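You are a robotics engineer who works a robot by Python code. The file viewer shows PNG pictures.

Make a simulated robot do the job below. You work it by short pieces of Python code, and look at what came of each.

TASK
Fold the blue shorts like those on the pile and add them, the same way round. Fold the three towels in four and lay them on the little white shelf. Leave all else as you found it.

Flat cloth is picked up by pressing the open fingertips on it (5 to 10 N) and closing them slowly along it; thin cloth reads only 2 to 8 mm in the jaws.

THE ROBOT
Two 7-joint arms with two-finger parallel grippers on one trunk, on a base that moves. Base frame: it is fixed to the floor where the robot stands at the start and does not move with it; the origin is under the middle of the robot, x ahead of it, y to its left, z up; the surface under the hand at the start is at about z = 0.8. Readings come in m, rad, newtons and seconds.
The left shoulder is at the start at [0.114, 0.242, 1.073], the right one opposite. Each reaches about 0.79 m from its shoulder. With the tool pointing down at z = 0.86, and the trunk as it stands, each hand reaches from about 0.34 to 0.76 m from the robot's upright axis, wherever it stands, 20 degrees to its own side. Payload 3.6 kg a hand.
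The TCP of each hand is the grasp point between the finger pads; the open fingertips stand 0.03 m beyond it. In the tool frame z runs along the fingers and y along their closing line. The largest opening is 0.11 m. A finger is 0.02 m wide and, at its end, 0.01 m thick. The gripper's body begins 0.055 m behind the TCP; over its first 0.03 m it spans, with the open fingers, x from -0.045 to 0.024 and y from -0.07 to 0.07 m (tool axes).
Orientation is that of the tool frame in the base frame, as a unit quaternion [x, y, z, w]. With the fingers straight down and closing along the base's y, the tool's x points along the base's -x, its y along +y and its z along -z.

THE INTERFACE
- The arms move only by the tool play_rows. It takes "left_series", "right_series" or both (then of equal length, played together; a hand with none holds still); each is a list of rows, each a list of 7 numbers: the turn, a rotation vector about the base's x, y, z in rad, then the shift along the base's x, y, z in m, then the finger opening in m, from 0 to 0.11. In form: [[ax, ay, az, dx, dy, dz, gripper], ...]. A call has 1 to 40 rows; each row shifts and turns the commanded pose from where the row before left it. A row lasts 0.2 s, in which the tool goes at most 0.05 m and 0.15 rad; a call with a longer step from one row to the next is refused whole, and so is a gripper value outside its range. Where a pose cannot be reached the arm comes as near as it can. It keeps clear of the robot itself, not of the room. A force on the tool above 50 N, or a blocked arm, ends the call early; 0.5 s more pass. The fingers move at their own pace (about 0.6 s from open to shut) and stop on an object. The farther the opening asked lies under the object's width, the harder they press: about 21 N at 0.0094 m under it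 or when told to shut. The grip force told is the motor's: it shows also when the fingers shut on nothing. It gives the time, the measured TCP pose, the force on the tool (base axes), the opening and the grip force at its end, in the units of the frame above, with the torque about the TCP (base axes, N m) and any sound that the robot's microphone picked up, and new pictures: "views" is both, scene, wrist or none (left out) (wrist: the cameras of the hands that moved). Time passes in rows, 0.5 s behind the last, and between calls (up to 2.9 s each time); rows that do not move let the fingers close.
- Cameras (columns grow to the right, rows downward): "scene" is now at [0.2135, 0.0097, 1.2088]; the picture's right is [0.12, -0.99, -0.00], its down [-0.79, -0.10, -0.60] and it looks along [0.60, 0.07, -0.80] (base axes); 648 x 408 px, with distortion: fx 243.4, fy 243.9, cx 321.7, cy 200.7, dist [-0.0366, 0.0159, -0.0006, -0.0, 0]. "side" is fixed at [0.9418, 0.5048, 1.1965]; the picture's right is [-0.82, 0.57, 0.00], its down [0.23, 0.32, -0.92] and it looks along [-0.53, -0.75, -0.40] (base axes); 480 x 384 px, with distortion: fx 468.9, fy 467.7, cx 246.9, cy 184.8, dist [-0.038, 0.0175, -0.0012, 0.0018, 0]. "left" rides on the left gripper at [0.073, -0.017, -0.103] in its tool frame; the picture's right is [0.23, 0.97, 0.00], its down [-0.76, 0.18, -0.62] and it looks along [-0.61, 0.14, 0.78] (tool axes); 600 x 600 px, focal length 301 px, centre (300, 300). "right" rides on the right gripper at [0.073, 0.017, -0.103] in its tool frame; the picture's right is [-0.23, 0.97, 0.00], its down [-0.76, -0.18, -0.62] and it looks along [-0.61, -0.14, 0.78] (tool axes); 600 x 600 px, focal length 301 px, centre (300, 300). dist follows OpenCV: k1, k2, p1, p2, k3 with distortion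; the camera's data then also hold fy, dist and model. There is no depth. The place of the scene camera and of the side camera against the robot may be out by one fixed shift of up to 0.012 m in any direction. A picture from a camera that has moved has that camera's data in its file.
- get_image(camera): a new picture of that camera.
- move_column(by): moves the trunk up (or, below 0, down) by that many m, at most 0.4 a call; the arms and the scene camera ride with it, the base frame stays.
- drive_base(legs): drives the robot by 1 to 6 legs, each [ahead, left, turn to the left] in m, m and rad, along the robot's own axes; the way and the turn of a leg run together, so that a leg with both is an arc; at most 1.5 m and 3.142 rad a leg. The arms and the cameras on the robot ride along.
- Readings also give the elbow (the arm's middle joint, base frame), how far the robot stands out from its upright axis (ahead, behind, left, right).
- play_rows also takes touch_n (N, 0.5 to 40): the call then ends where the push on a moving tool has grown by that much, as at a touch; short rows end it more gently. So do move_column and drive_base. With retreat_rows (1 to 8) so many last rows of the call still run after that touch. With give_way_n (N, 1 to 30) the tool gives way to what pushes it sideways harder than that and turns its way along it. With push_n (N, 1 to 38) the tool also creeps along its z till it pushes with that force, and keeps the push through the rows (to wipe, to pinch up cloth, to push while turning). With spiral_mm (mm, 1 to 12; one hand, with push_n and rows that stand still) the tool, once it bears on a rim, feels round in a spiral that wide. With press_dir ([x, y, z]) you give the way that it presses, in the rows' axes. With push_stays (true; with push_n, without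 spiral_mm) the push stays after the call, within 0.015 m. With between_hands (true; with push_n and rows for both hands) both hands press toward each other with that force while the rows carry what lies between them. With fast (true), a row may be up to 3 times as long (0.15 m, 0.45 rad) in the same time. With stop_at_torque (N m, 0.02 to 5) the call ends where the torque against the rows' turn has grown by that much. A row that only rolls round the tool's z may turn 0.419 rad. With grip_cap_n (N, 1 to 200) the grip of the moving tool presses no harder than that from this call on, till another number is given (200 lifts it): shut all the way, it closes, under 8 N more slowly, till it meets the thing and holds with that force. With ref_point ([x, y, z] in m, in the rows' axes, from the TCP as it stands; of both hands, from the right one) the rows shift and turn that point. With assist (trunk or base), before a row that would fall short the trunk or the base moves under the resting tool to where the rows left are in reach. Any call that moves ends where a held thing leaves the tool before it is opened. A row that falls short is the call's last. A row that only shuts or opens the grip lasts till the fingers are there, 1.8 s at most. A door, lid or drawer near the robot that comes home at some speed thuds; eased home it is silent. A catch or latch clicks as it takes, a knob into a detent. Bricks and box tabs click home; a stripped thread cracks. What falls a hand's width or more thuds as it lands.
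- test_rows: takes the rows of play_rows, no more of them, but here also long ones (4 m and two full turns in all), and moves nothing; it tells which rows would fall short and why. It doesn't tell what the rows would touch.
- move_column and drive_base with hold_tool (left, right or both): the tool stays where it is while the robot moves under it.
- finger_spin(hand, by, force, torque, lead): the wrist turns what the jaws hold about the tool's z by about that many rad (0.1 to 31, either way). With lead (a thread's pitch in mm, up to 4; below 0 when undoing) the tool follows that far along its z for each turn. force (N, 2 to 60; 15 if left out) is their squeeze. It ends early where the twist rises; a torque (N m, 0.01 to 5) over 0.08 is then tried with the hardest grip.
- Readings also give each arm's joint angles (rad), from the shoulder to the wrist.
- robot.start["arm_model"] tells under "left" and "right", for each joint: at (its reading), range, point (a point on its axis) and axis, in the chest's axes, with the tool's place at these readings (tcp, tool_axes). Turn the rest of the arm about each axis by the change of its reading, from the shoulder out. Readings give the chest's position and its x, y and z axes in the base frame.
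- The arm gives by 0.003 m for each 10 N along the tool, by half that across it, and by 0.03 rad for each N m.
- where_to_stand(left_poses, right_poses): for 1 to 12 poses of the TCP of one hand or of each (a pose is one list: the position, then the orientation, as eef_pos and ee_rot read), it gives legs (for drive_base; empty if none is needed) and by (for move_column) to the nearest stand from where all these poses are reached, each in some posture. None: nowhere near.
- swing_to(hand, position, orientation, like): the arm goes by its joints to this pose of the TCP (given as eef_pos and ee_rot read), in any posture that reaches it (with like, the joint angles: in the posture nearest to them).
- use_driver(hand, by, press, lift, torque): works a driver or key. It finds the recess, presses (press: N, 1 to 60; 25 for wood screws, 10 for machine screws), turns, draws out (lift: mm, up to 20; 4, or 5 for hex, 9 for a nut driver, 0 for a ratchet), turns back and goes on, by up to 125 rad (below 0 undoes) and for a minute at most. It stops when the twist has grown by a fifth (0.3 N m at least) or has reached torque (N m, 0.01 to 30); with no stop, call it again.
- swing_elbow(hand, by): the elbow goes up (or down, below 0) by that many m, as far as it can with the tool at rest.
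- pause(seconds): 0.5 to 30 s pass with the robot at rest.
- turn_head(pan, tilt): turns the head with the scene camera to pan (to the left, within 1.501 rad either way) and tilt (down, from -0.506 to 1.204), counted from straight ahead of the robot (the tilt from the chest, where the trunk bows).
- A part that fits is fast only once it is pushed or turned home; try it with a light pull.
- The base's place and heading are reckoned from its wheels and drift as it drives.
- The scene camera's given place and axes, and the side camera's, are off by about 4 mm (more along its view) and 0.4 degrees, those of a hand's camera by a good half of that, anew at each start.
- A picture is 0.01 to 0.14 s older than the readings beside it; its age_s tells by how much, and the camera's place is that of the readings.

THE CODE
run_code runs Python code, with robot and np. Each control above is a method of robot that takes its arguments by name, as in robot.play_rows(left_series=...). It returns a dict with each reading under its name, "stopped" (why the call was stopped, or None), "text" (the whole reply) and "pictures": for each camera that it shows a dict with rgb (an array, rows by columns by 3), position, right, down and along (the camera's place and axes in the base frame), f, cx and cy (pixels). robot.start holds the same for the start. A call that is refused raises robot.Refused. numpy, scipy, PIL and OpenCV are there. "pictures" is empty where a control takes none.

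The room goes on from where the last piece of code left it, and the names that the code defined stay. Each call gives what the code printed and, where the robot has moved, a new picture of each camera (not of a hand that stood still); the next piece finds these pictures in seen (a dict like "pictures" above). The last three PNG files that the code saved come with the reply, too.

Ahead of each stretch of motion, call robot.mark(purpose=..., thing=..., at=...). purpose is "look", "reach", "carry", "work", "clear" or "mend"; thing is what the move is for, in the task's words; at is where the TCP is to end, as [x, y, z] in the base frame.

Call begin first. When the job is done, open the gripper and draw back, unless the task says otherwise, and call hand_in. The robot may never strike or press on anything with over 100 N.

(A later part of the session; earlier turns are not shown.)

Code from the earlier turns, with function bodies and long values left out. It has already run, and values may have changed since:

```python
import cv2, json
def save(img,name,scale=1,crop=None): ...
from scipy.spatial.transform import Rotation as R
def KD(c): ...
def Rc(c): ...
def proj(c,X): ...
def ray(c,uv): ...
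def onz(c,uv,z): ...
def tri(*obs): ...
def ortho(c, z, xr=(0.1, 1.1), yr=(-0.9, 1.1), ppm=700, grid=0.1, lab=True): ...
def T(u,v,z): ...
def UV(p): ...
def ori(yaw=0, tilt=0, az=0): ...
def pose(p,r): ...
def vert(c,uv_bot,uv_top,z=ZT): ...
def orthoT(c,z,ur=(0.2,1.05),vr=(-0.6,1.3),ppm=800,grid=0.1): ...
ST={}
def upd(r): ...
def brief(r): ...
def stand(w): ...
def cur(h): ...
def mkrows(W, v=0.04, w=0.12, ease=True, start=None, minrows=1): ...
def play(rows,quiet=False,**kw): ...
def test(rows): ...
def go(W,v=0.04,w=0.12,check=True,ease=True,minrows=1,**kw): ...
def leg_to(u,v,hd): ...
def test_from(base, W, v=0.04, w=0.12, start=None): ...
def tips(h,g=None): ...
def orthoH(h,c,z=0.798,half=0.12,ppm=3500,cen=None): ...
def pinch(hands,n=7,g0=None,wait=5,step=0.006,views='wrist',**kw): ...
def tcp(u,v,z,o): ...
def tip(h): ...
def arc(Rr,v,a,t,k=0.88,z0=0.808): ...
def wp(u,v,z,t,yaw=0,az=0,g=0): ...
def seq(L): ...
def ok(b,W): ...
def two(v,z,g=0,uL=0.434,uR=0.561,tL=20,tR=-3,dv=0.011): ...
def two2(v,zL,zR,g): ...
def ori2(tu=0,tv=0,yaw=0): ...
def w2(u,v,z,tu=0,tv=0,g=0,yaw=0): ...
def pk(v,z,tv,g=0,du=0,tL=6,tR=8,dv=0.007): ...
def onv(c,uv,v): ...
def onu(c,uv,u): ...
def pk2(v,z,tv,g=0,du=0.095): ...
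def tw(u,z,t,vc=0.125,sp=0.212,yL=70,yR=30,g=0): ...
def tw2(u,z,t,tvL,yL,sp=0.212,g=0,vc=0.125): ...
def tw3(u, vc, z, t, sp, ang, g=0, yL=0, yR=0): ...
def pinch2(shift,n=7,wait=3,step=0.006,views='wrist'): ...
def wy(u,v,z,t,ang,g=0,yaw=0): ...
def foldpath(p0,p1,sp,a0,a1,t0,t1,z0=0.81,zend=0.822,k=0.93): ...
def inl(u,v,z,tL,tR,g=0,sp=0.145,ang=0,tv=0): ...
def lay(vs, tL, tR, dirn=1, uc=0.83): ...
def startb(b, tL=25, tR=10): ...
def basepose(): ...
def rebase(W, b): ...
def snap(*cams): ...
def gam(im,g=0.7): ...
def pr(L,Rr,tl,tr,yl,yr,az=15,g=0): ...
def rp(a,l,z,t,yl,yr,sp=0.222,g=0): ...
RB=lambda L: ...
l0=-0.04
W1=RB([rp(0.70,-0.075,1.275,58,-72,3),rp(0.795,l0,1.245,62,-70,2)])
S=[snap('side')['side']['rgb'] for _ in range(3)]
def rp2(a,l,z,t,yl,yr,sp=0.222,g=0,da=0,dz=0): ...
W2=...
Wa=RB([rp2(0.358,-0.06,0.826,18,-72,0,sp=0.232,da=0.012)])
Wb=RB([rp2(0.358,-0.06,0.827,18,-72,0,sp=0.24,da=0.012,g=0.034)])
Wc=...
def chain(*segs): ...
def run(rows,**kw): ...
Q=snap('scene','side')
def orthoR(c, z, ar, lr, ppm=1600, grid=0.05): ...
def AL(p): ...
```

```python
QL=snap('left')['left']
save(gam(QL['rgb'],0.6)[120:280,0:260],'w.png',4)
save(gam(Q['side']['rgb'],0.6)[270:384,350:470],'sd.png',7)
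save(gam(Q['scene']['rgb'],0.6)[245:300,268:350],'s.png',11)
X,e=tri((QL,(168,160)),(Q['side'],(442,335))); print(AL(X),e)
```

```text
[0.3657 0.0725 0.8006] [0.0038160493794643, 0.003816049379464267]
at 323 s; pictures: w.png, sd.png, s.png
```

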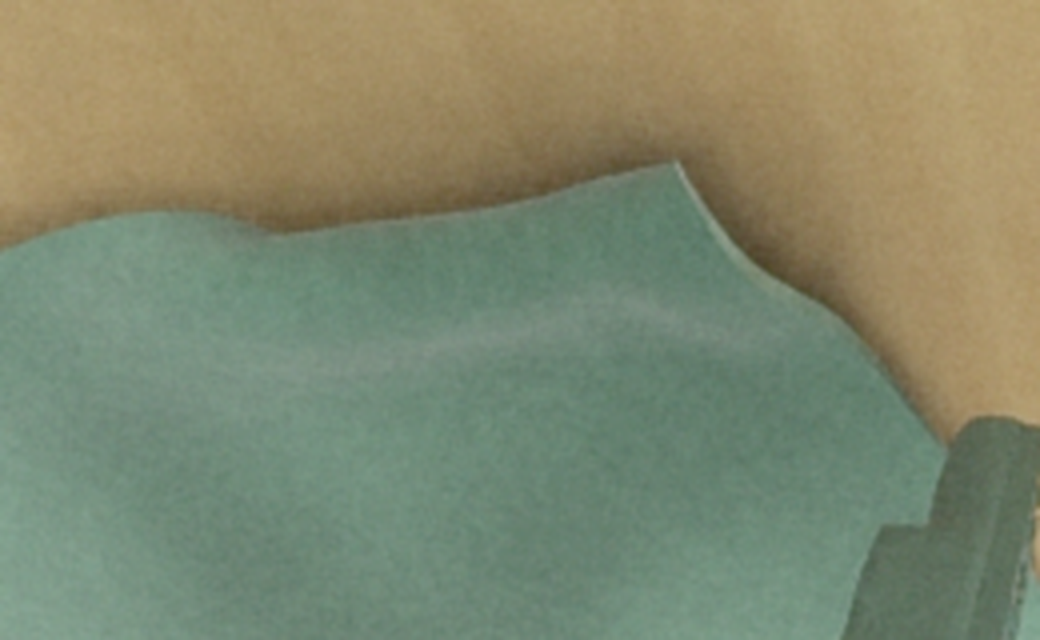

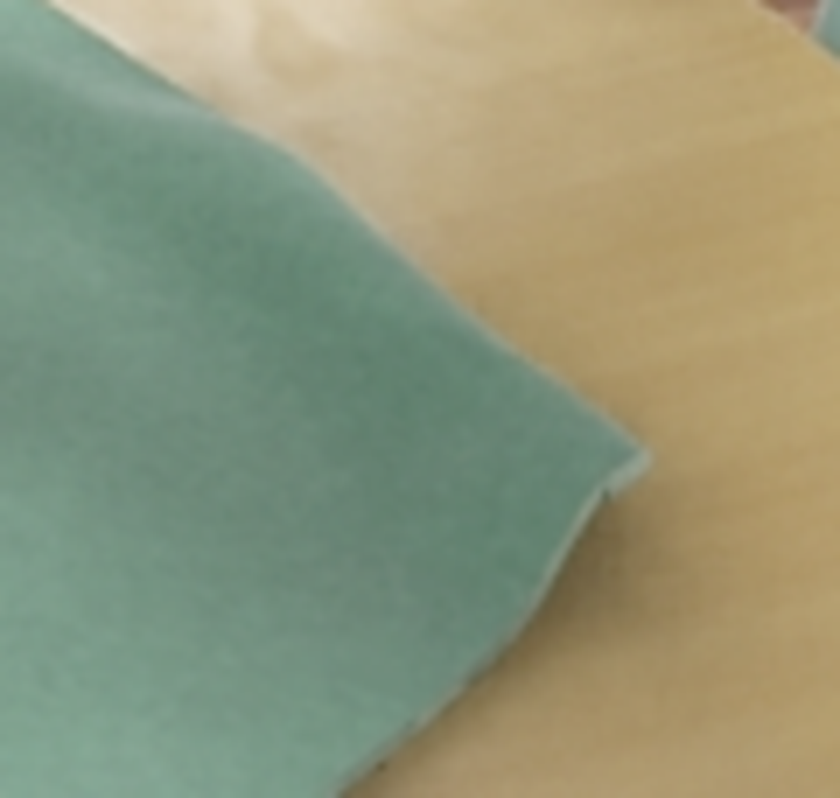

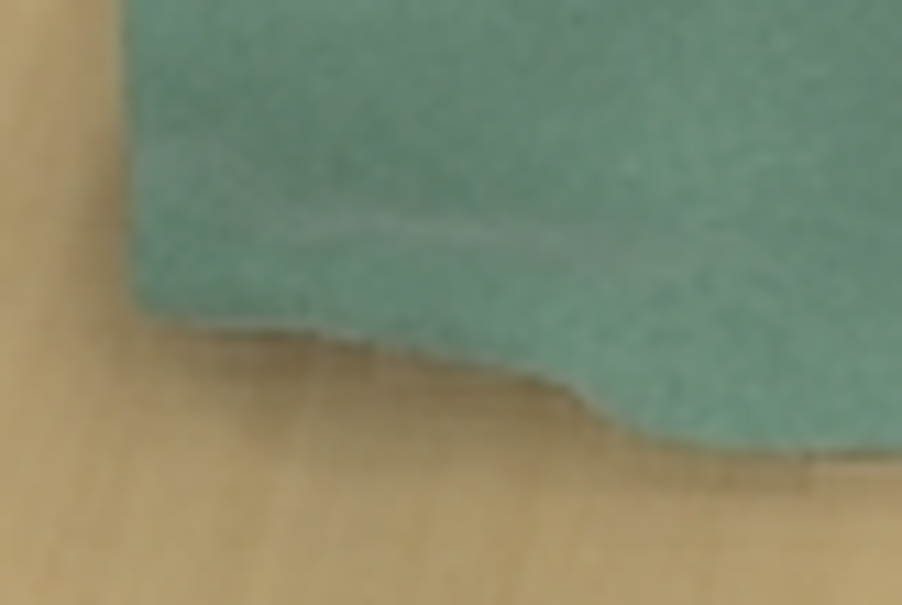

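```python
X,e=tri((QL,(168.8,160)),(Q['scene'],(280.3,273))); print(AL(X),e)
cs=[AL(onz(Q['scene'],p,0.806)) for p in [(281,152),(373.5,148),(416,283)]]; print(cs)
QR=snap('right')['right']
print([AL(onz(QR,p,0.806)) for p in [(407,303),(403,150),(398,5)]], [AL(onz(QL,p,0.806)) for p in [(236,231),(318,346)]])
def ln(l,z,tL=15,tR=35,g=0,tv=0,aN=0.392,aF=0.705,ang=5):
    out={}; am=0.55
    for h,a,t in (('left',aN,tL),('right',aF,tR)):
        oo=R.from_euler('z',np.radians(ang))*ori2(t,tv,0); out[h]=(tcp(a,l+(a-am)*np.tan(np.radians(ang)),z,oo),oo,g)
    return out
lc=-0.04
for dirn,l1,l2 in [(1,-0.10,0.06),(1,-0.13,0.02),(-1,0.03,-0.13),(-1,0.0,-0.15)]:
  for tv in (10,20):
    W=RB([ln(lc,0.85,g=0.04),ln(lc,0.81,g=0.04),ln(lc,0.92),ln(l1,0.965),ln(l2,0.828,tv=-dirn*tv),ln(l2+dirn*0.02,0.87,tv=-dirn*tv)])
    print(dirn,l1,l2,tv,test(mkrows(W,0.04,0.13))[:200])
```

```text
[0.3597 0.0883 0.824 ] [0.0023469509506736817, 0.0023469509506736687]
[array([0.7657, 0.1312, 0.806 ]), array([ 0.7856, -0.1652,  0.806 ]), array([ 0.347, -0.198,  0.806])]
[array([ 0.7815, -0.1652,  0.806 ]), array([ 0.5407, -0.1863,  0.806 ]), array([ 0.4522, -0.1947,  0.806 ])] [array([0.4379, 0.0982, 0.806 ]), array([0.6631, 0.1195, 0.806 ])]
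1 -0.1 0.06 10 right hand would fall short: row 20, 21 (row 20: joint 2 at its end (1 is at the shoulder); short by 0.023 m and 0.017 rad; the last pose is in reach with the trunk moved by -0.2 m; with assist the ro
1 -0.1 0.06 20 right hand would fall short: row 20, 21, 22 (row 20: joint 2 at its end (1 is at the shoulder); short by 0.005 m and 0.0 rad; the last pose is in reach with the trunk moved by -0.15 m; with assist the
1 -0.13 0.02 10 right hand would fall short: row 22 (row 22: joint 2 at its end (1 is at the shoulder); short by 0.008 m and 0.0 rad; the last pose is in reach with the trunk moved by -0.1 m; with assist the robot lo
1 -0.13 0.02 20 right hand would fall short: row 21, 22 (row 21: joint 2 at its end (1 is at the shoulder); short by 0.013 m and 0.017 rad; the last pose is in reach with the trunk moved by -0.15 m; with assist the r
-1 0.03 -0.13 10 left hand would fall short: row 22, 23 (row 22: joint 2 at its end (1 is at the shoulder); short by 0.004 m and 0.0 rad; no clear posture reaches the last pose from here; it does with the base -0.071 
-1 0.03 -0.13 20 left hand would fall short: row 21, 22, 23 (row 21: joint 2 at its end (1 is at the shoulder); short by 0.009 m and 0.017 rad; no clear posture reaches the last pose from here; it does with the base -
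-1 0.0 -0.15 10 left hand would fall short: row 21, 22 (row 21: joint 2 at its end (1 is at the shoulder); short by 0.028 m and 0.017 rad; no clear posture reaches the last pose from here; it does with the base -0.07
-1 0.0 -0.15 20 left hand would fall short: row 20, 21, 22 (row 20: joint 2 at its end (1 is at the shoulder); short by 0.026 m and 0.035 rad; no clear posture reaches the last pose from here; it does with the base 0
at 323 s; pictures: scene, side
```

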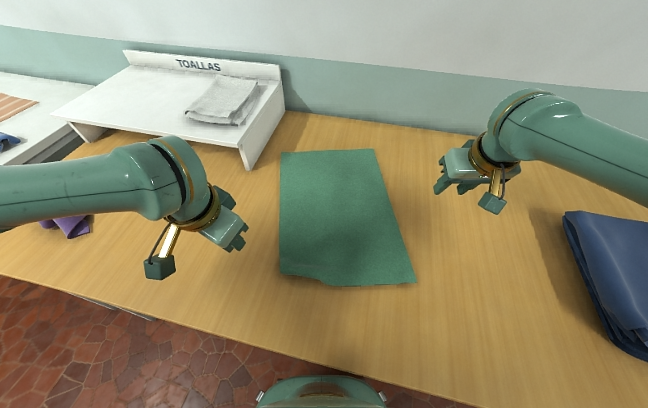

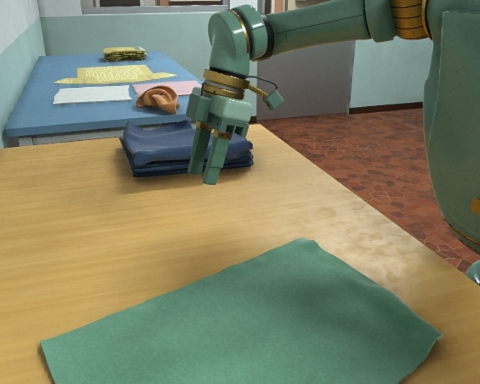

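```python
def ln(a,l,z,ang,tL=15,tR=35,g=0,tv=0,sp=0.322):
    out={}; an=np.radians(ang); d=np.array([np.cos(an),np.sin(an)])*sp/2
    for h,s,t in (('left',-1,tL),('right',1,tR)):
        oo=R.from_euler('z',an)*ori2(t,tv,0); out[h]=(tcp(a+s*d[0],l+s*d[1],z,oo),oo,g)
    return out
A0,L0=0.551,-0.0385
for ang,l1,l2,tv in [(-12,-0.125,0.035,20),(-12,-0.135,0.025,20),(-12,-0.14,0.02,15)]:
    da=(l2-l1)*np.tan(np.radians(-ang))
    W=RB([ln(A0,L0,0.84,5.3,g=0.04),ln(A0,L0,0.81,5.3,g=0.04),ln(A0,L0,0.92,5.3),ln(0.535,l1,0.965,ang),ln(0.535+da,l2,0.828,ang,tv=-tv),ln(0.535+da,l2+0.02,0.87,ang,tv=-tv)])
    print(ang,l1,l2,tv,test(mkrows(W,0.04,0.13))[:200])
W=RB([{'left':wp(0.385,0.05,0.88,13,-10,0,0.04),'right':wp(0.64,-0.12,0.89,28,3,0,0.04)},ln(A0,L0,0.838,5.3,g=0.04)])
robot.mark(purpose='reach',thing='green towel',at=list(map(float,W['left'][-1][0])))
r=go(W,v=0.04,w=0.13,views='both'); P=r['pictures']
save(np.hstack([orthoR(P['left'],0.806,(0.28,0.85),(-0.25,0.17),1500),orthoR(P['right'],0.806,(0.28,0.85),(-0.25,0.17),1500)]),'w.png')
print(AL(T(*tip('left'))),AL(T(*tip('right'))))
```

```text
-12 -0.125 0.035 20 right hand would fall short: row 22, 23, 24 (row 22: the arm is stretched; short by 0.019 m and 0.017 rad; the last pose is in reach with the trunk moved by -0.15 m; with assist the robot looks for a 
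-12 -0.135 0.025 20 right hand would fall short: row 22, 23, 24 (row 22: the arm is stretched; short by 0.013 m and 0.017 rad; the last pose is in reach with the trunk moved by -0.15 m; with assist the robot looks for a 
-12 -0.14 0.02 15 right hand would fall short: row 23, 24 (row 23: the arm is stretched; short by 0.037 m and 0.035 rad; the last pose is in reach with the trunk moved by -0.2 m; with assist the robot looks for a place
t=325.4 stop=None
 left uvz=[0.4443 0.2824 0.8643] F=[ 0.   0.8 -0.1] w=0.0402 gf=0.0
 right uvz=[0.7372 0.3923 0.8606] F=[0.2 0.4 0.4] w=0.0405 gf=0.1
 base uv=[0.0597 0.2347] head=15.1 chest=[0.1783, 0.2096, 1.1776]
 left joints allow a turn about the tool's z of: [5.411, -0.349]
 right joints allow a turn about the tool's z of: [2.094, -4.189]
[ 0.3907 -0.0535  0.8372] [ 0.7111 -0.0232  0.8376]
at 325 s; pictures: scene, right, left, side, w.png
```

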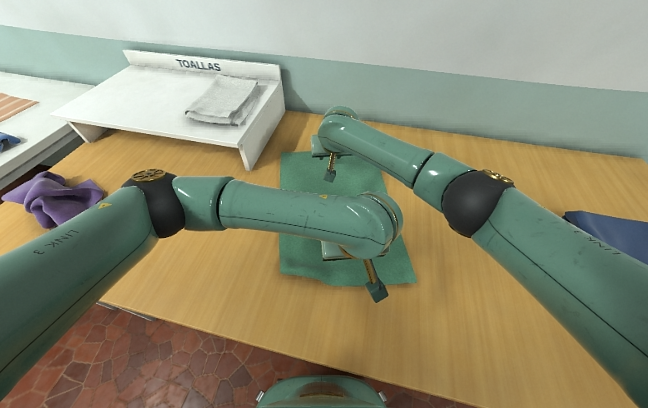

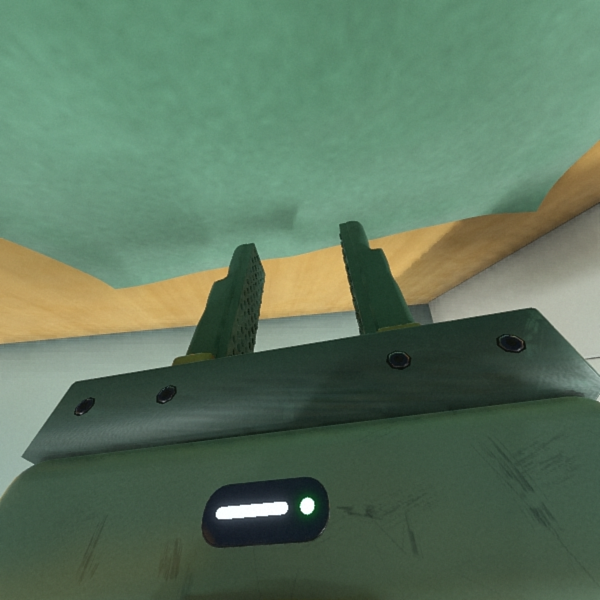

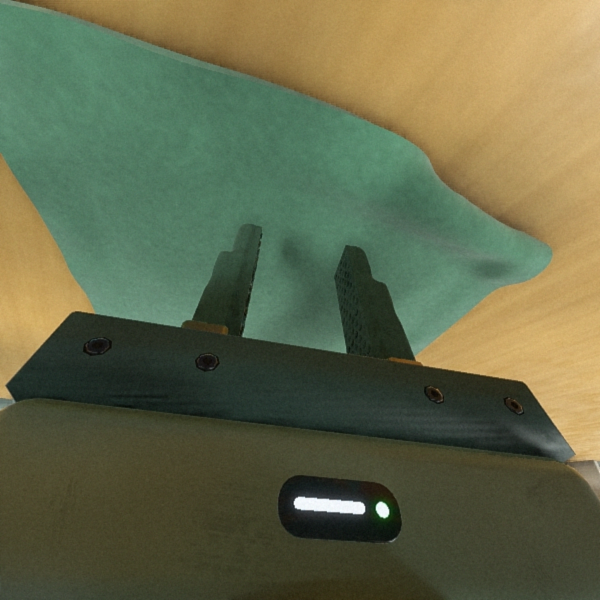

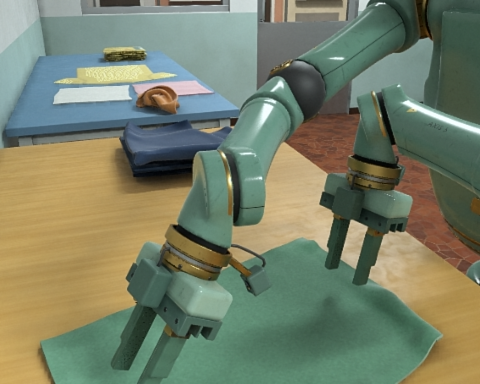

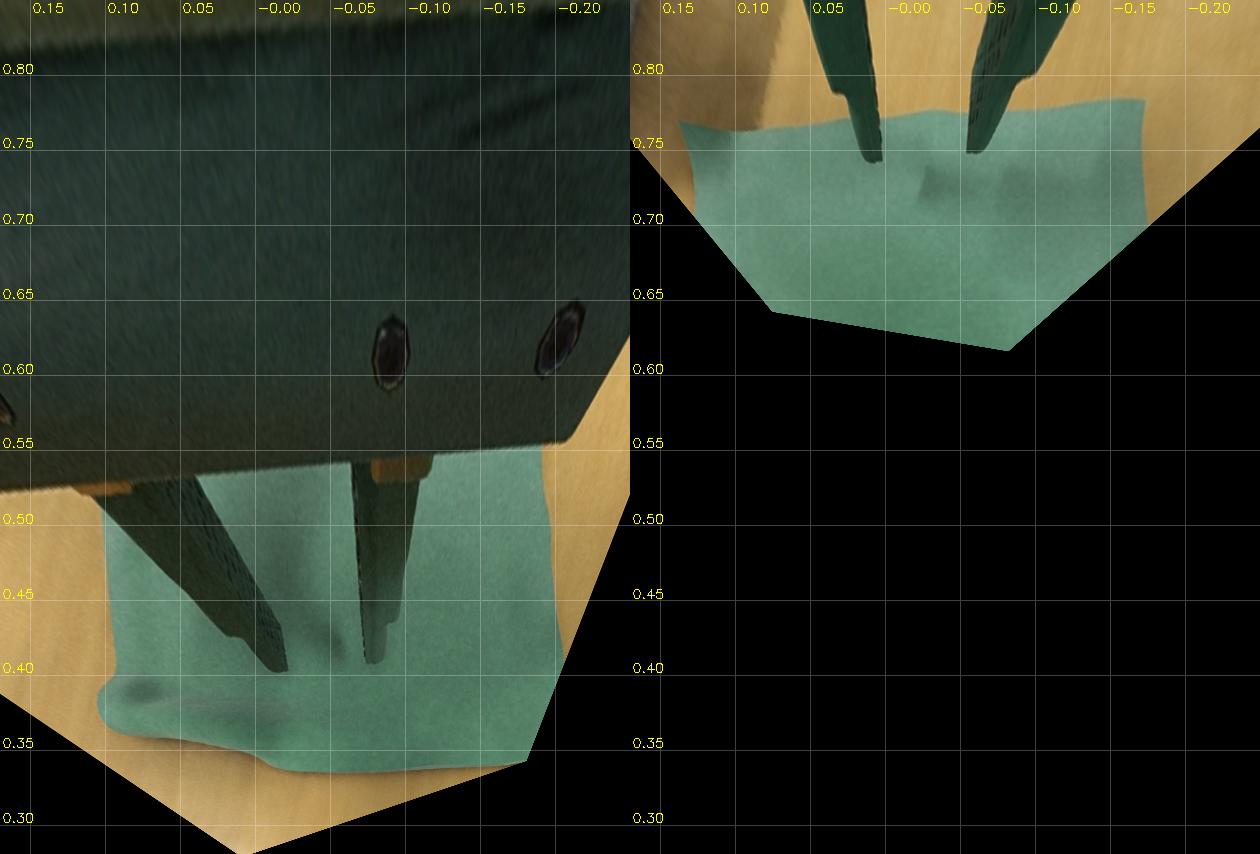

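```python
W=RB([ln(A0,-0.040,0.816,5.8,g=0.04)])
robot.mark(purpose='reach',thing='green towel',at=list(map(float,W['left'][-1][0])))
go(W,v=0.015,quiet=True)
r=pinch(['left','right'],n=7,wait=3,views='wrist')
print(AL(T(*tip('left'))),AL(T(*tip('right'))))
for ang,ae,l1,l2,tv,tR in [(-10,0.535,-0.13,0.03,20,42),(-8,0.53,-0.135,0.025,20,42),(-10,0.535,-0.135,0.025,15,42),(-5,0.525,-0.14,0.015,15,42)]:
    da=(l2-l1)*np.tan(np.radians(-ang))
    W=RB([ln(A0,-0.04,0.92,5.8),ln(ae-da,l1,0.965,ang,12,38),ln(ae,l2,0.828,ang,12,tR,tv=-tv),ln(ae-0.003,l2+0.015,0.84,ang,12,tR,tv=-tv),ln(ae-0.02,l2,0.88,ang,12,tR,tv=-tv/2)])
    print(ang,l1,l2,tv,test(mkrows(W,0.04,0.13))[:200])
```

```text
t=338.4 stop=None
 left uvz=[0.4446 0.2802 0.8369] F=[0.5 1.3 7.1] w=0.0042 gf=21.1
 right uvz=[0.7374 0.3917 0.836 ] F=[-0.6 -0.3  6.9] w=0.0067 gf=3.2
 base uv=[0.0597 0.2347] head=15.1 chest=[0.177, 0.2099, 1.1776]
 left_mean force: [0.57, 0.77, 6.57]
 right_mean force: [0.53, -0.04, 6.68]
 left joints allow a turn about the tool's z of: [5.411, -0.524]
 right joints allow a turn about the tool's z of: [2.094, -4.189]
[ 0.3906 -0.056   0.8099] [ 0.7113 -0.0237  0.8132]
-10 -0.13 0.03 20 right hand would fall short: row 14 (row 14: joint 2 at its end (1 is at the shoulder); short by 0.027 m and 0.035 rad; another posture of the arm reaches the last pose; with assist the robot looks fo
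-8 -0.135 0.025 20 right hand would fall short: row 14 (row 14: joint 2 at its end (1 is at the shoulder); short by 0.012 m and 0.017 rad; another posture of the arm reaches the last pose; with assist the robot looks fo
-10 -0.135 0.025 15 every row is in reach
-5 -0.14 0.015 15 every row is in reach
at 338 s; pictures: scene, right, left, side
```

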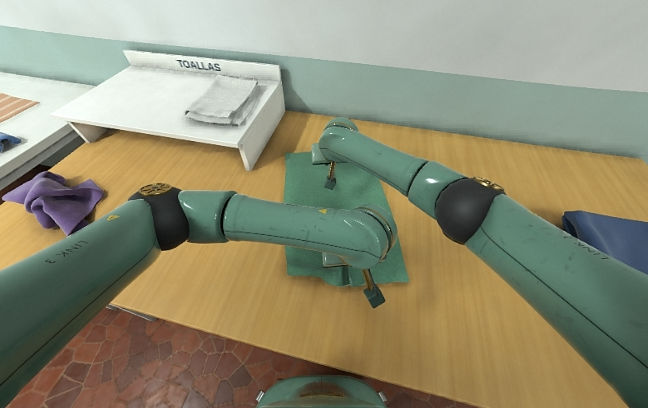

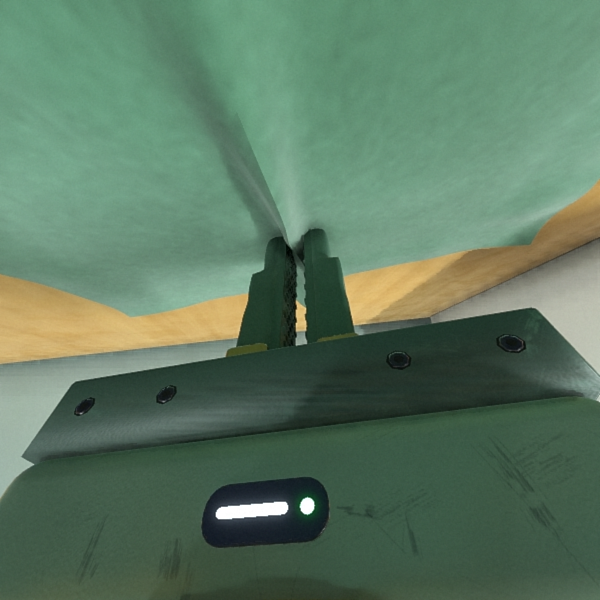

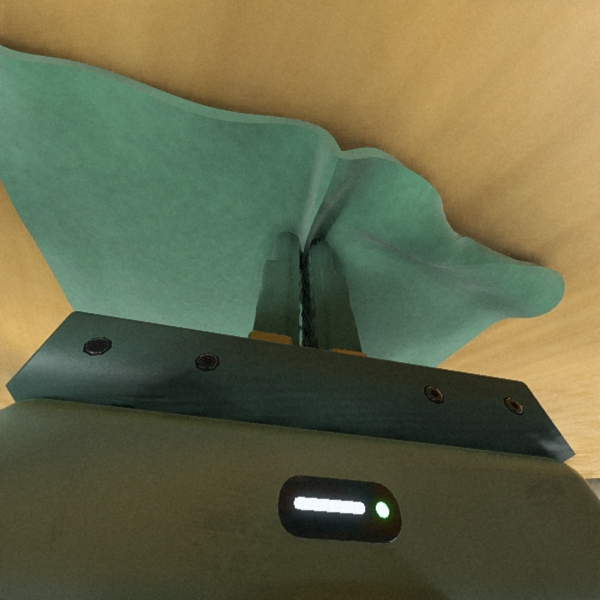

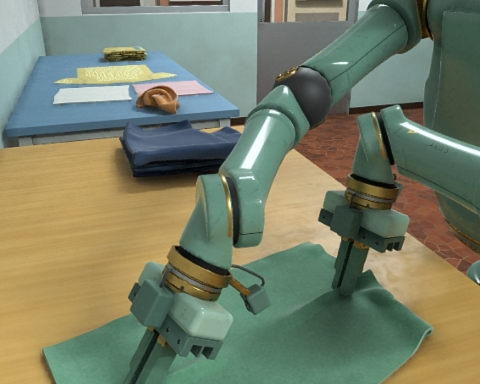

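```python
ang,ae,l1,l2,tv,tR=(-10,0.535,-0.135,0.025,15,42); da=(l2-l1)*np.tan(np.radians(-ang))
W=RB([ln(A0,-0.04,0.83,5.8),ln(A0-0.003,-0.042,0.93,5.3),ln(0.53,-0.075,0.975,-2,13,37),ln(ae-da,l1,0.975,ang,12,38)])
robot.mark(purpose='work',thing='green towel: first fold',at=list(map(float,W['left'][-1][0])))
r=go(W,v=0.022,w=0.1,views='both')
Q=snap('scene','side','left')
save(gam(Q['left']['rgb'])[0:300,150:480],'w.png',3)
```

```text
t=341.8 stop=None
 left uvz=[0.4184 0.222  0.9989] F=[0.4 1.  0.3] w=0.0041 gf=20.7
 right uvz=[0.7277 0.2492 0.993 ] F=[0.3 0.2 0.1] w=0.0038 gf=20.5
 base uv=[0.0597 0.2347] head=15.1 chest=[0.1788, 0.2098, 1.1763]
 left joints allow a turn about the tool's z of: [5.76, -0.698]
 right joints allow a turn about the tool's z of: [1.92, -4.712]
at 344 s; pictures: scene, right, left, side, w.png
```

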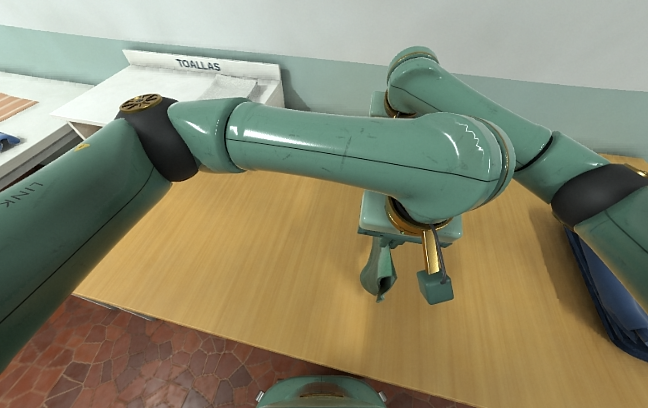

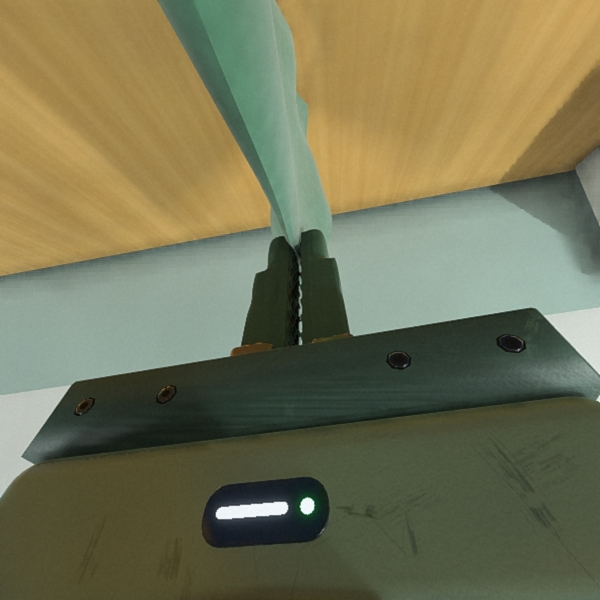

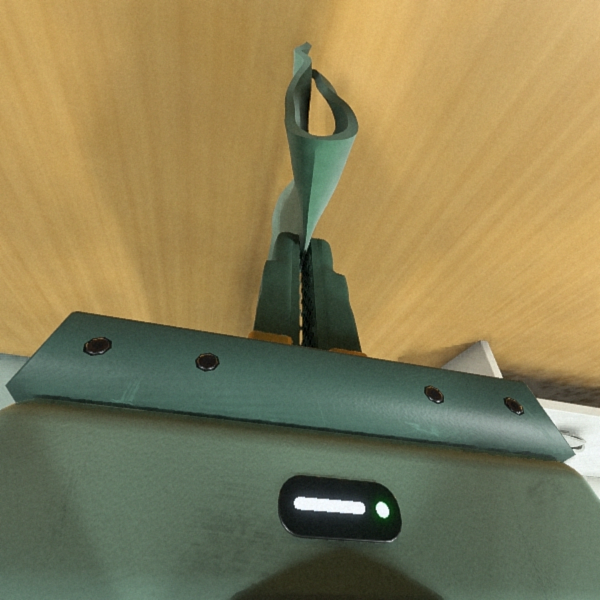

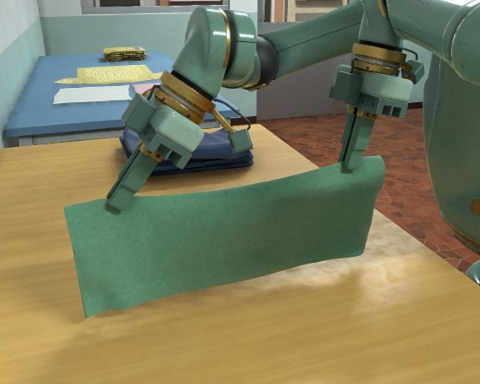

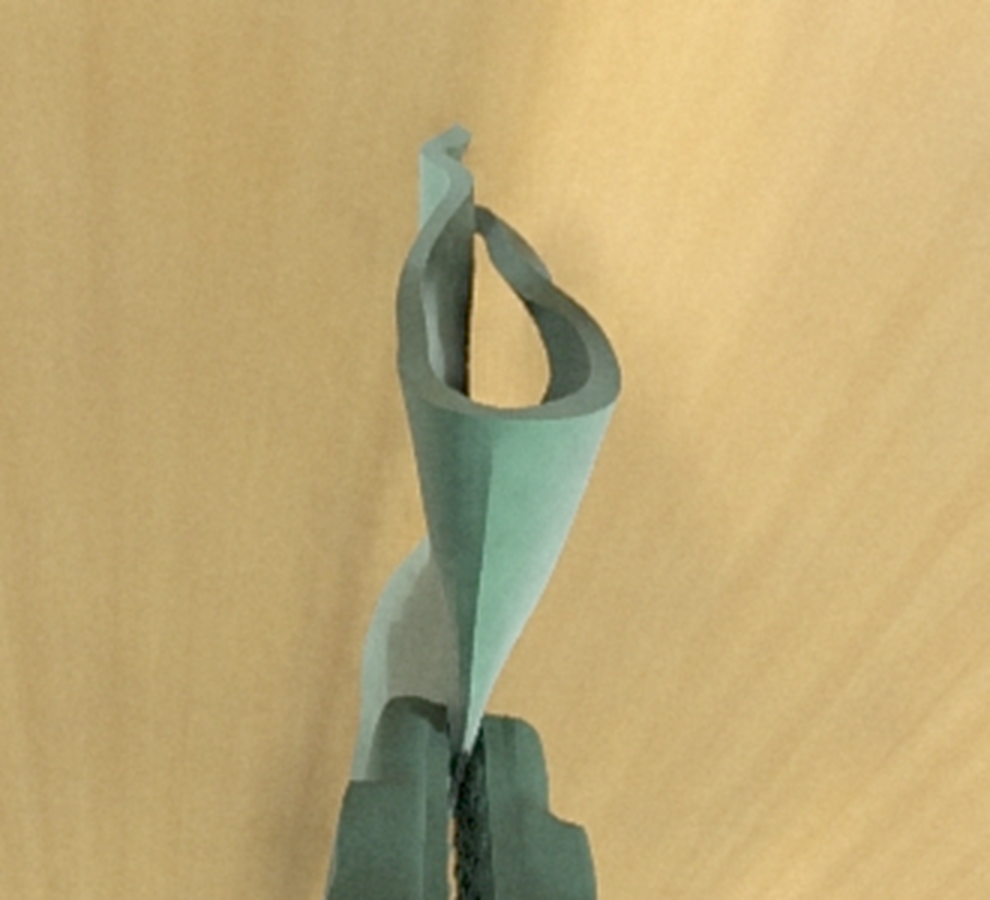

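```python
k=np.tan(np.radians(-ang)); aa=lambda l:ae-(l2-l)*k
W=RB([ln(aa(-0.125),-0.125,0.947,ang,12,38),ln(aa(-0.085),-0.085,0.922,ang,12,39,tv=-4),ln(aa(-0.02),-0.02,0.865,ang,12,41,tv=-10),ln(ae,l2,0.826,ang,12,tR,tv=-tv)])
robot.mark(purpose='work',thing='green towel: first fold',at=list(map(float,W['left'][-1][0])))
r=go(W,v=0.02,w=0.1,views='wrist')
```

```text
t=347.4 stop=None
 left uvz=[0.4028 0.3905 0.8523] F=[ 1.5  0.4 -0.2] w=0.0041 gf=21.2
 right uvz=[0.7102 0.4165 0.8463] F=[-0.2 -0.1 -0.3] w=0.0038 gf=20.6
 base uv=[0.0598 0.2346] head=15.1 chest=[0.1781, 0.2097, 1.1775]
 left joints allow a turn about the tool's z of: [4.887, -1.222]
 right joints allow a turn about the tool's z of: [1.571, -4.538]
at 347 s; pictures: scene, right, left, side
```

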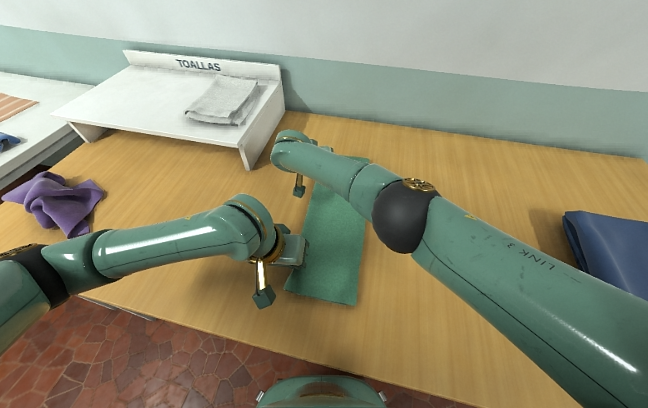

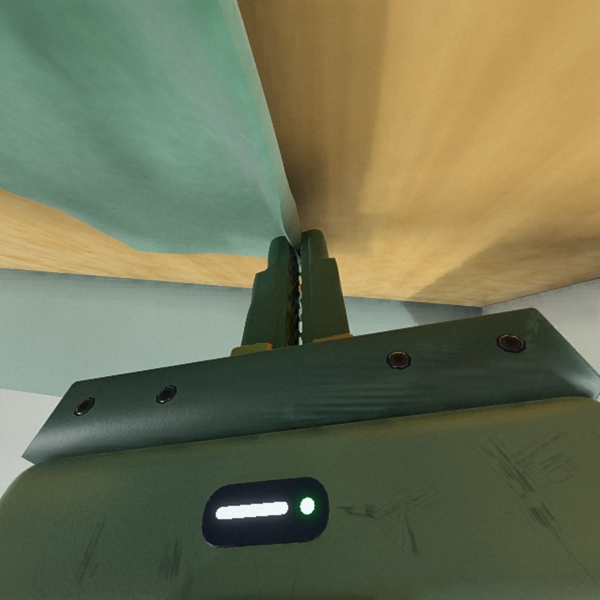

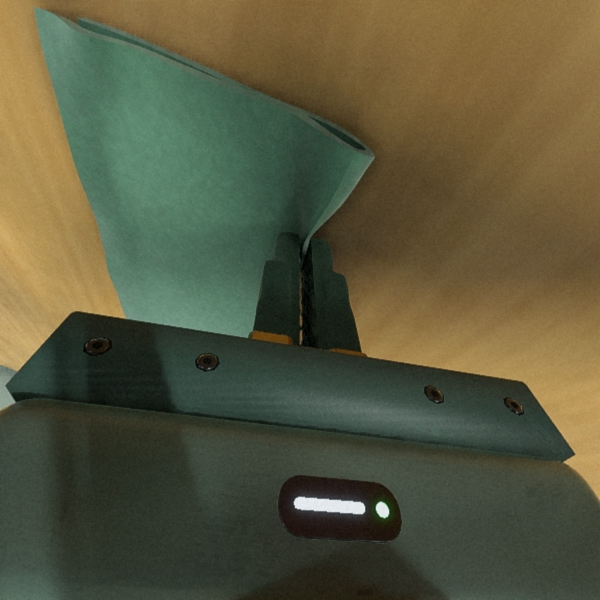

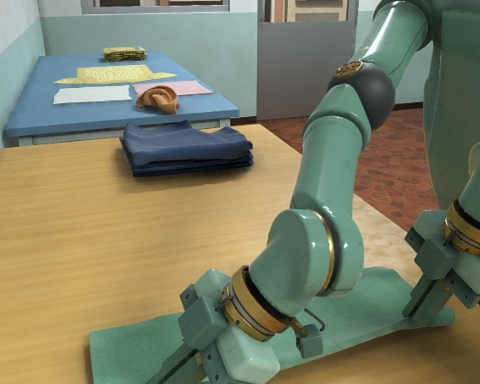

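```python
Wa=RB([ln(ae,l2+0.003,0.826,ang,12,tR,0.03,tv=-tv)])
e1=ln(ae-0.003,l2+0.015,0.84,ang,12,tR,0.035,tv=-tv); e2=ln(ae-0.02,l2,0.885,ang,10,tR,0.04,tv=-tv/2)
e2['left']=wp(0.385,0.06,0.885,8,-25,-30,0.04)
Wb=RB([e1,e2,{'left':wp(0.43,0.06,0.92,3,-65,0,0.05),'right':wp(0.58,-0.18,0.98,30,-5,0,0.04)},{'left':wp(0.47,0.05,0.92,0,-100,0,0.05),'right':wp(0.46,-0.30,1.03,20,0,0,0.04)}])
robot.mark(purpose='clear',thing='green towel',at=list(map(float,Wb['left'][-1][0])))
r=run(chain((Wa,dict(minrows=3)),(Wb,dict(v=0.035,w=0.14))),views='both')
Q=snap('scene','left')
save(np.hstack([orthoR(Q['scene'],0.81,(0.28,0.8),(-0.2,0.15),1700),orthoR(Q['left'],0.81,(0.28,0.8),(-0.2,0.15),1700)]),'o.png')
```

```text
t=351.6 stop=None
 left uvz=[0.5006 0.4057 0.9479] F=[ 0.1  0.8 -0.1] w=0.0510 gf=0.1
 right uvz=[0.5726 0.0624 1.0566] F=[ 1.1  0.4 -0.1] w=0.0388 gf=0.1
 base uv=[0.0597 0.2347] head=15.1 chest=[0.1779, 0.2097, 1.1773]
 left joints allow a turn about the tool's z of: [3.665, -3.491]
 right joints allow a turn about the tool's z of: [1.396, -5.061]
at 352 s; pictures: scene, right, left, side, o.png
```

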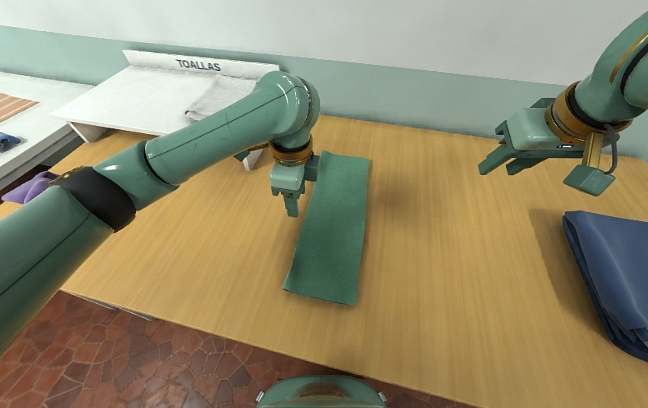

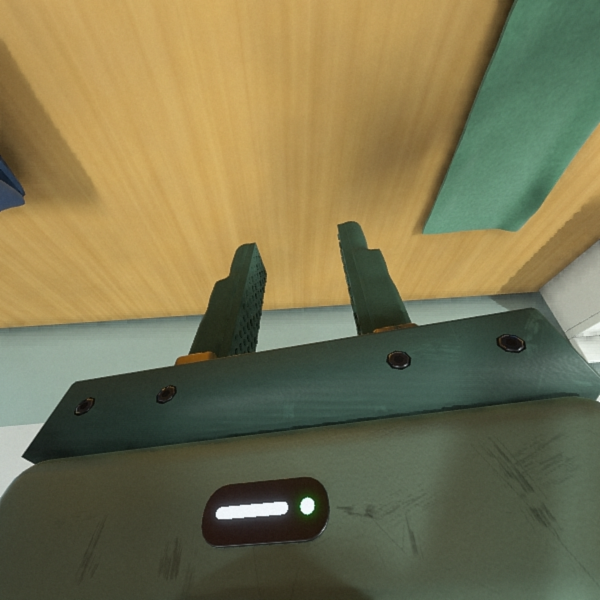

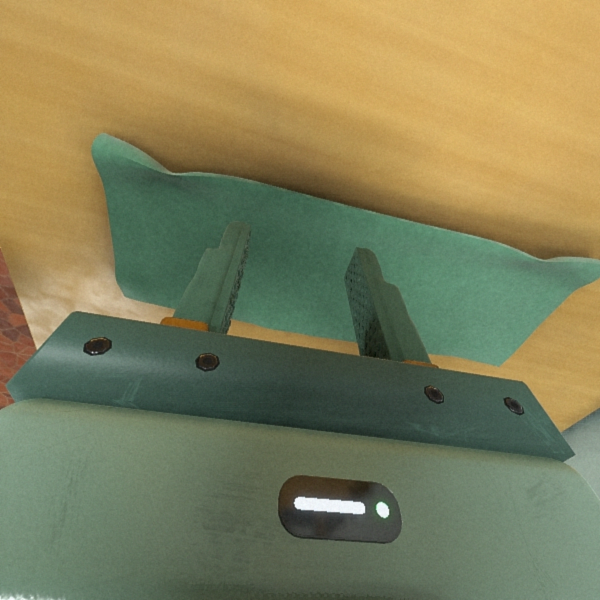

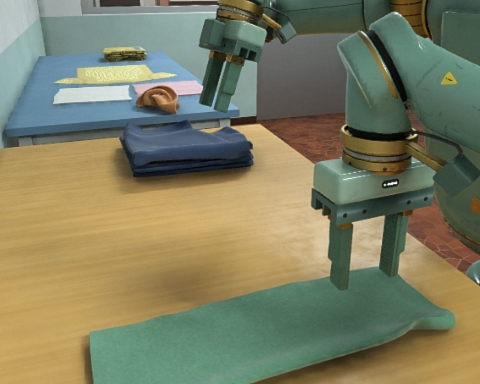

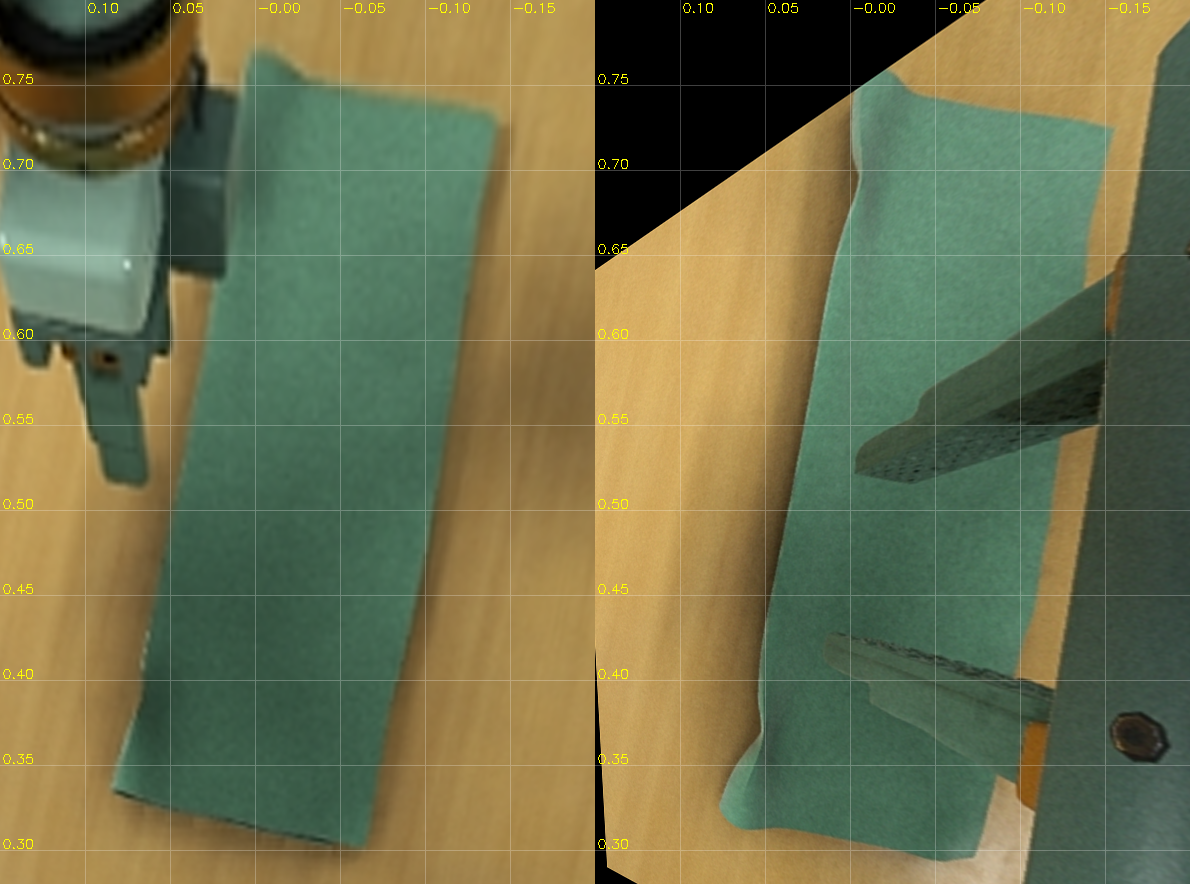

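```python
W=rebase({'left':[wp(0.512,-0.02,0.87,0,-100,0,0.058),wp(0.523,-0.037,0.835,0,-100,0,0.058),wp(0.523,-0.037,0.818,0,-100,0,0.058)]},(0,0,0))
robot.mark(purpose='reach',thing='green towel',at=list(map(float,W['left'][-1][0])))
go(W,v=0.025,quiet=True)
r=pinch(['left'],n=7,wait=3,views='wrist')
print(AL(T(*tip('left'))))
```

```text
t=357.3 stop=None
 left uvz=[0.5742 0.335  0.8392] F=[0.6 0.4 7.4] w=0.0097 gf=21.3
 right uvz=[0.5724 0.0625 1.0567] F=[0.5 0.2 0.2] w=0.0388 gf=0.1
 base uv=[0.0597 0.2347] head=15.1 chest=[0.1773, 0.2096, 1.1775]
 left_mean force: [0.27, 0.81, 5.55]
 right_mean force: [0.62, 0.28, 0.26]
 left joints allow a turn about the tool's z of: [2.793, -3.142]
[ 0.523  -0.0376  0.8112]
at 357 s; pictures: scene, left, side
```

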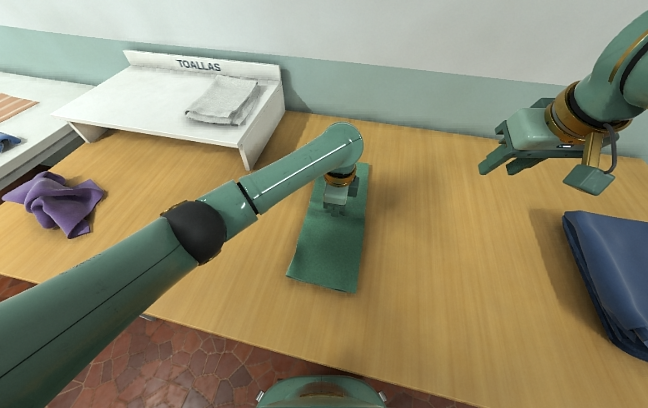

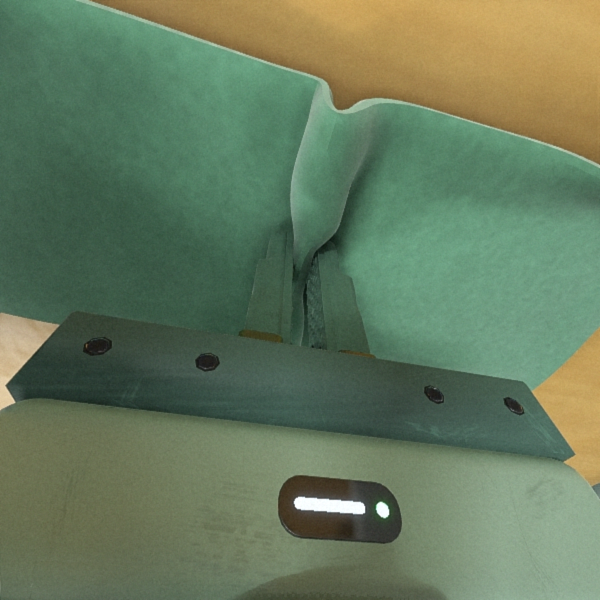

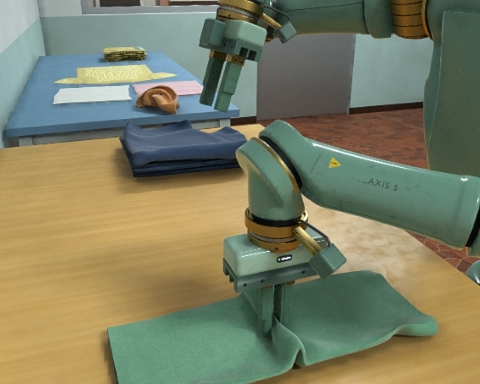

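```python
W=rebase({'left':[wp(0.523,-0.037,0.90,0,-100,0,0),wp(0.523,-0.035,1.03,2,-100,0,0),wp(0.54,0.02,1.12,14,-96,0,0)]},(0,0,0))
robot.mark(purpose='work',thing='green towel: second fold',at=list(map(float,W['left'][-1][0])))
r=go(W,v=0.028,w=0.1,views='both')
Q=snap('scene','side','left')
save(gam(Q['scene']['rgb'])[60:280,200:420],'s.png',4)
```

```text
t=360.4 stop=None
 left uvz=[0.5691 0.3938 1.1439] F=[ 0.6  0.9 -0.3] w=0.0092 gf=20.9
 right uvz=[0.5734 0.0625 1.0561] F=[0.9 0.4 0.2] w=0.0388 gf=0.0
 base uv=[0.0597 0.2347] head=15.1 chest=[0.1783, 0.2094, 1.1775]
 left joints allow a turn about the tool's z of: [3.665, -3.316]
at 363 s; pictures: scene, left, side, s.png
```

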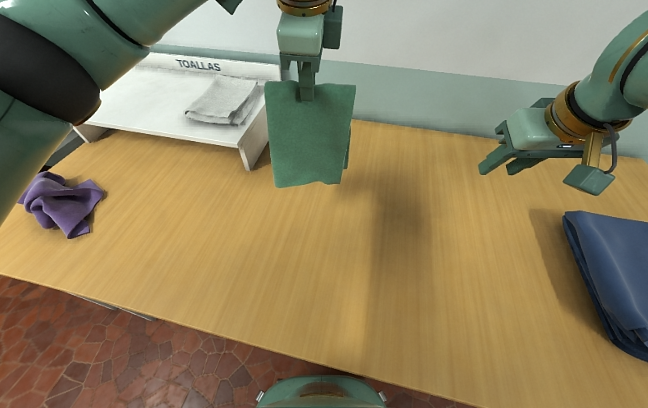

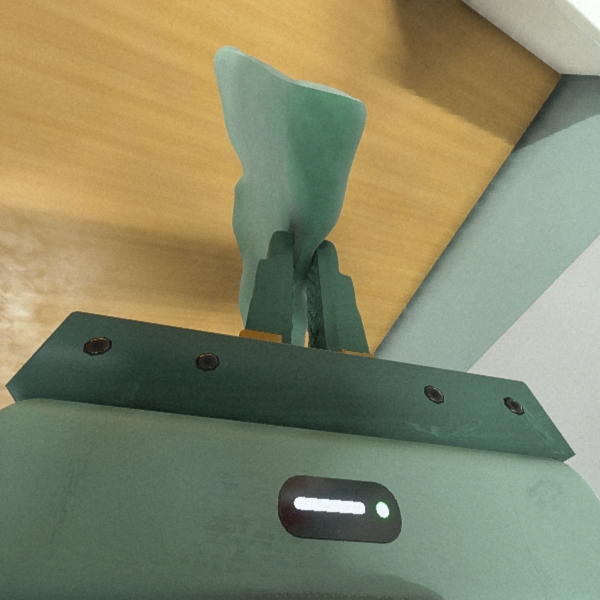

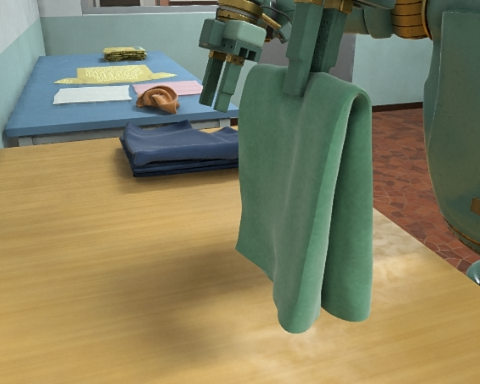

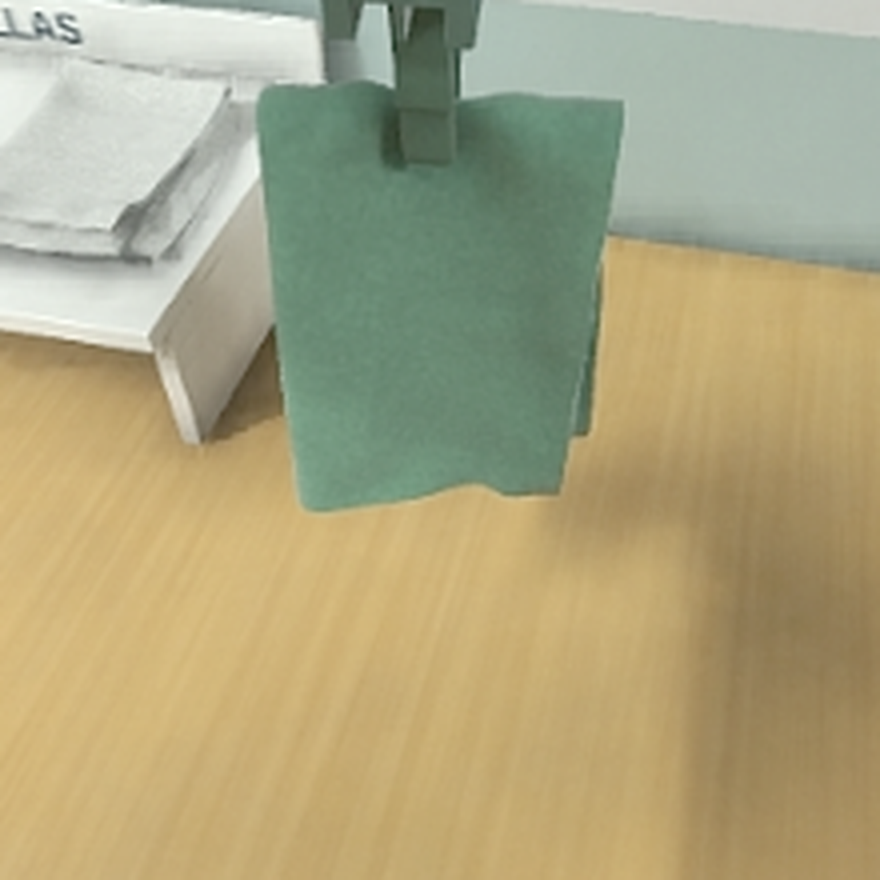

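```python
B=(0.15,0.69,1)
Wl=[w2(0.93,0.917,1.16,46,0,0,-90),w2(0.925,0.917,1.125,46,0,0,-90),w2(0.87,0.917,1.105,46,0,0,-90),w2(0.70,0.917,0.95,44,0,0,-90),w2(0.65,0.917,0.955,44,0,0.04,-90),w2(0.6,0.92,1.02,35,0,0.04,-80)]
W=rebase({'left':[wp(0.60,0.12,1.185,26,-93,0,0),wp(0.69,0.22,1.20,38,-90,0,0)]},(0,0,0))
print(test_from(B,{'left':[w2(0.84,0.917,1.2,38,0,0,-90)]+Wl})[:300])
robot.mark(purpose='carry',thing='green towel',at=list(map(float,Wl[3][0])))
go(W,v=0.03,w=0.1,quiet=True)
r=robot.drive_base(legs=[leg_to(*B)]); upd(r); brief(r)
Q=snap('scene','left')
save(orthoT(Q['scene'],0.923,(0.58,1.02),(0.57,1.27),1700,0.05),'o.png')
```

```text
every row is in reach
t=368.5 stop=None
 left uvz=[0.8166 0.9335 1.222 ] F=[-0.1  0.7 -0.6] w=0.0092 gf=20.9
 right uvz=[0.607  0.4089 1.0559] F=[0.4 0.4 0.6] w=0.0388 gf=0.1
 base uv=[0.1505 0.6967] head=1.3 chest=[0.391, 0.6167, 1.1766]
at 370 s; pictures: scene, right, left, side, o.png
```

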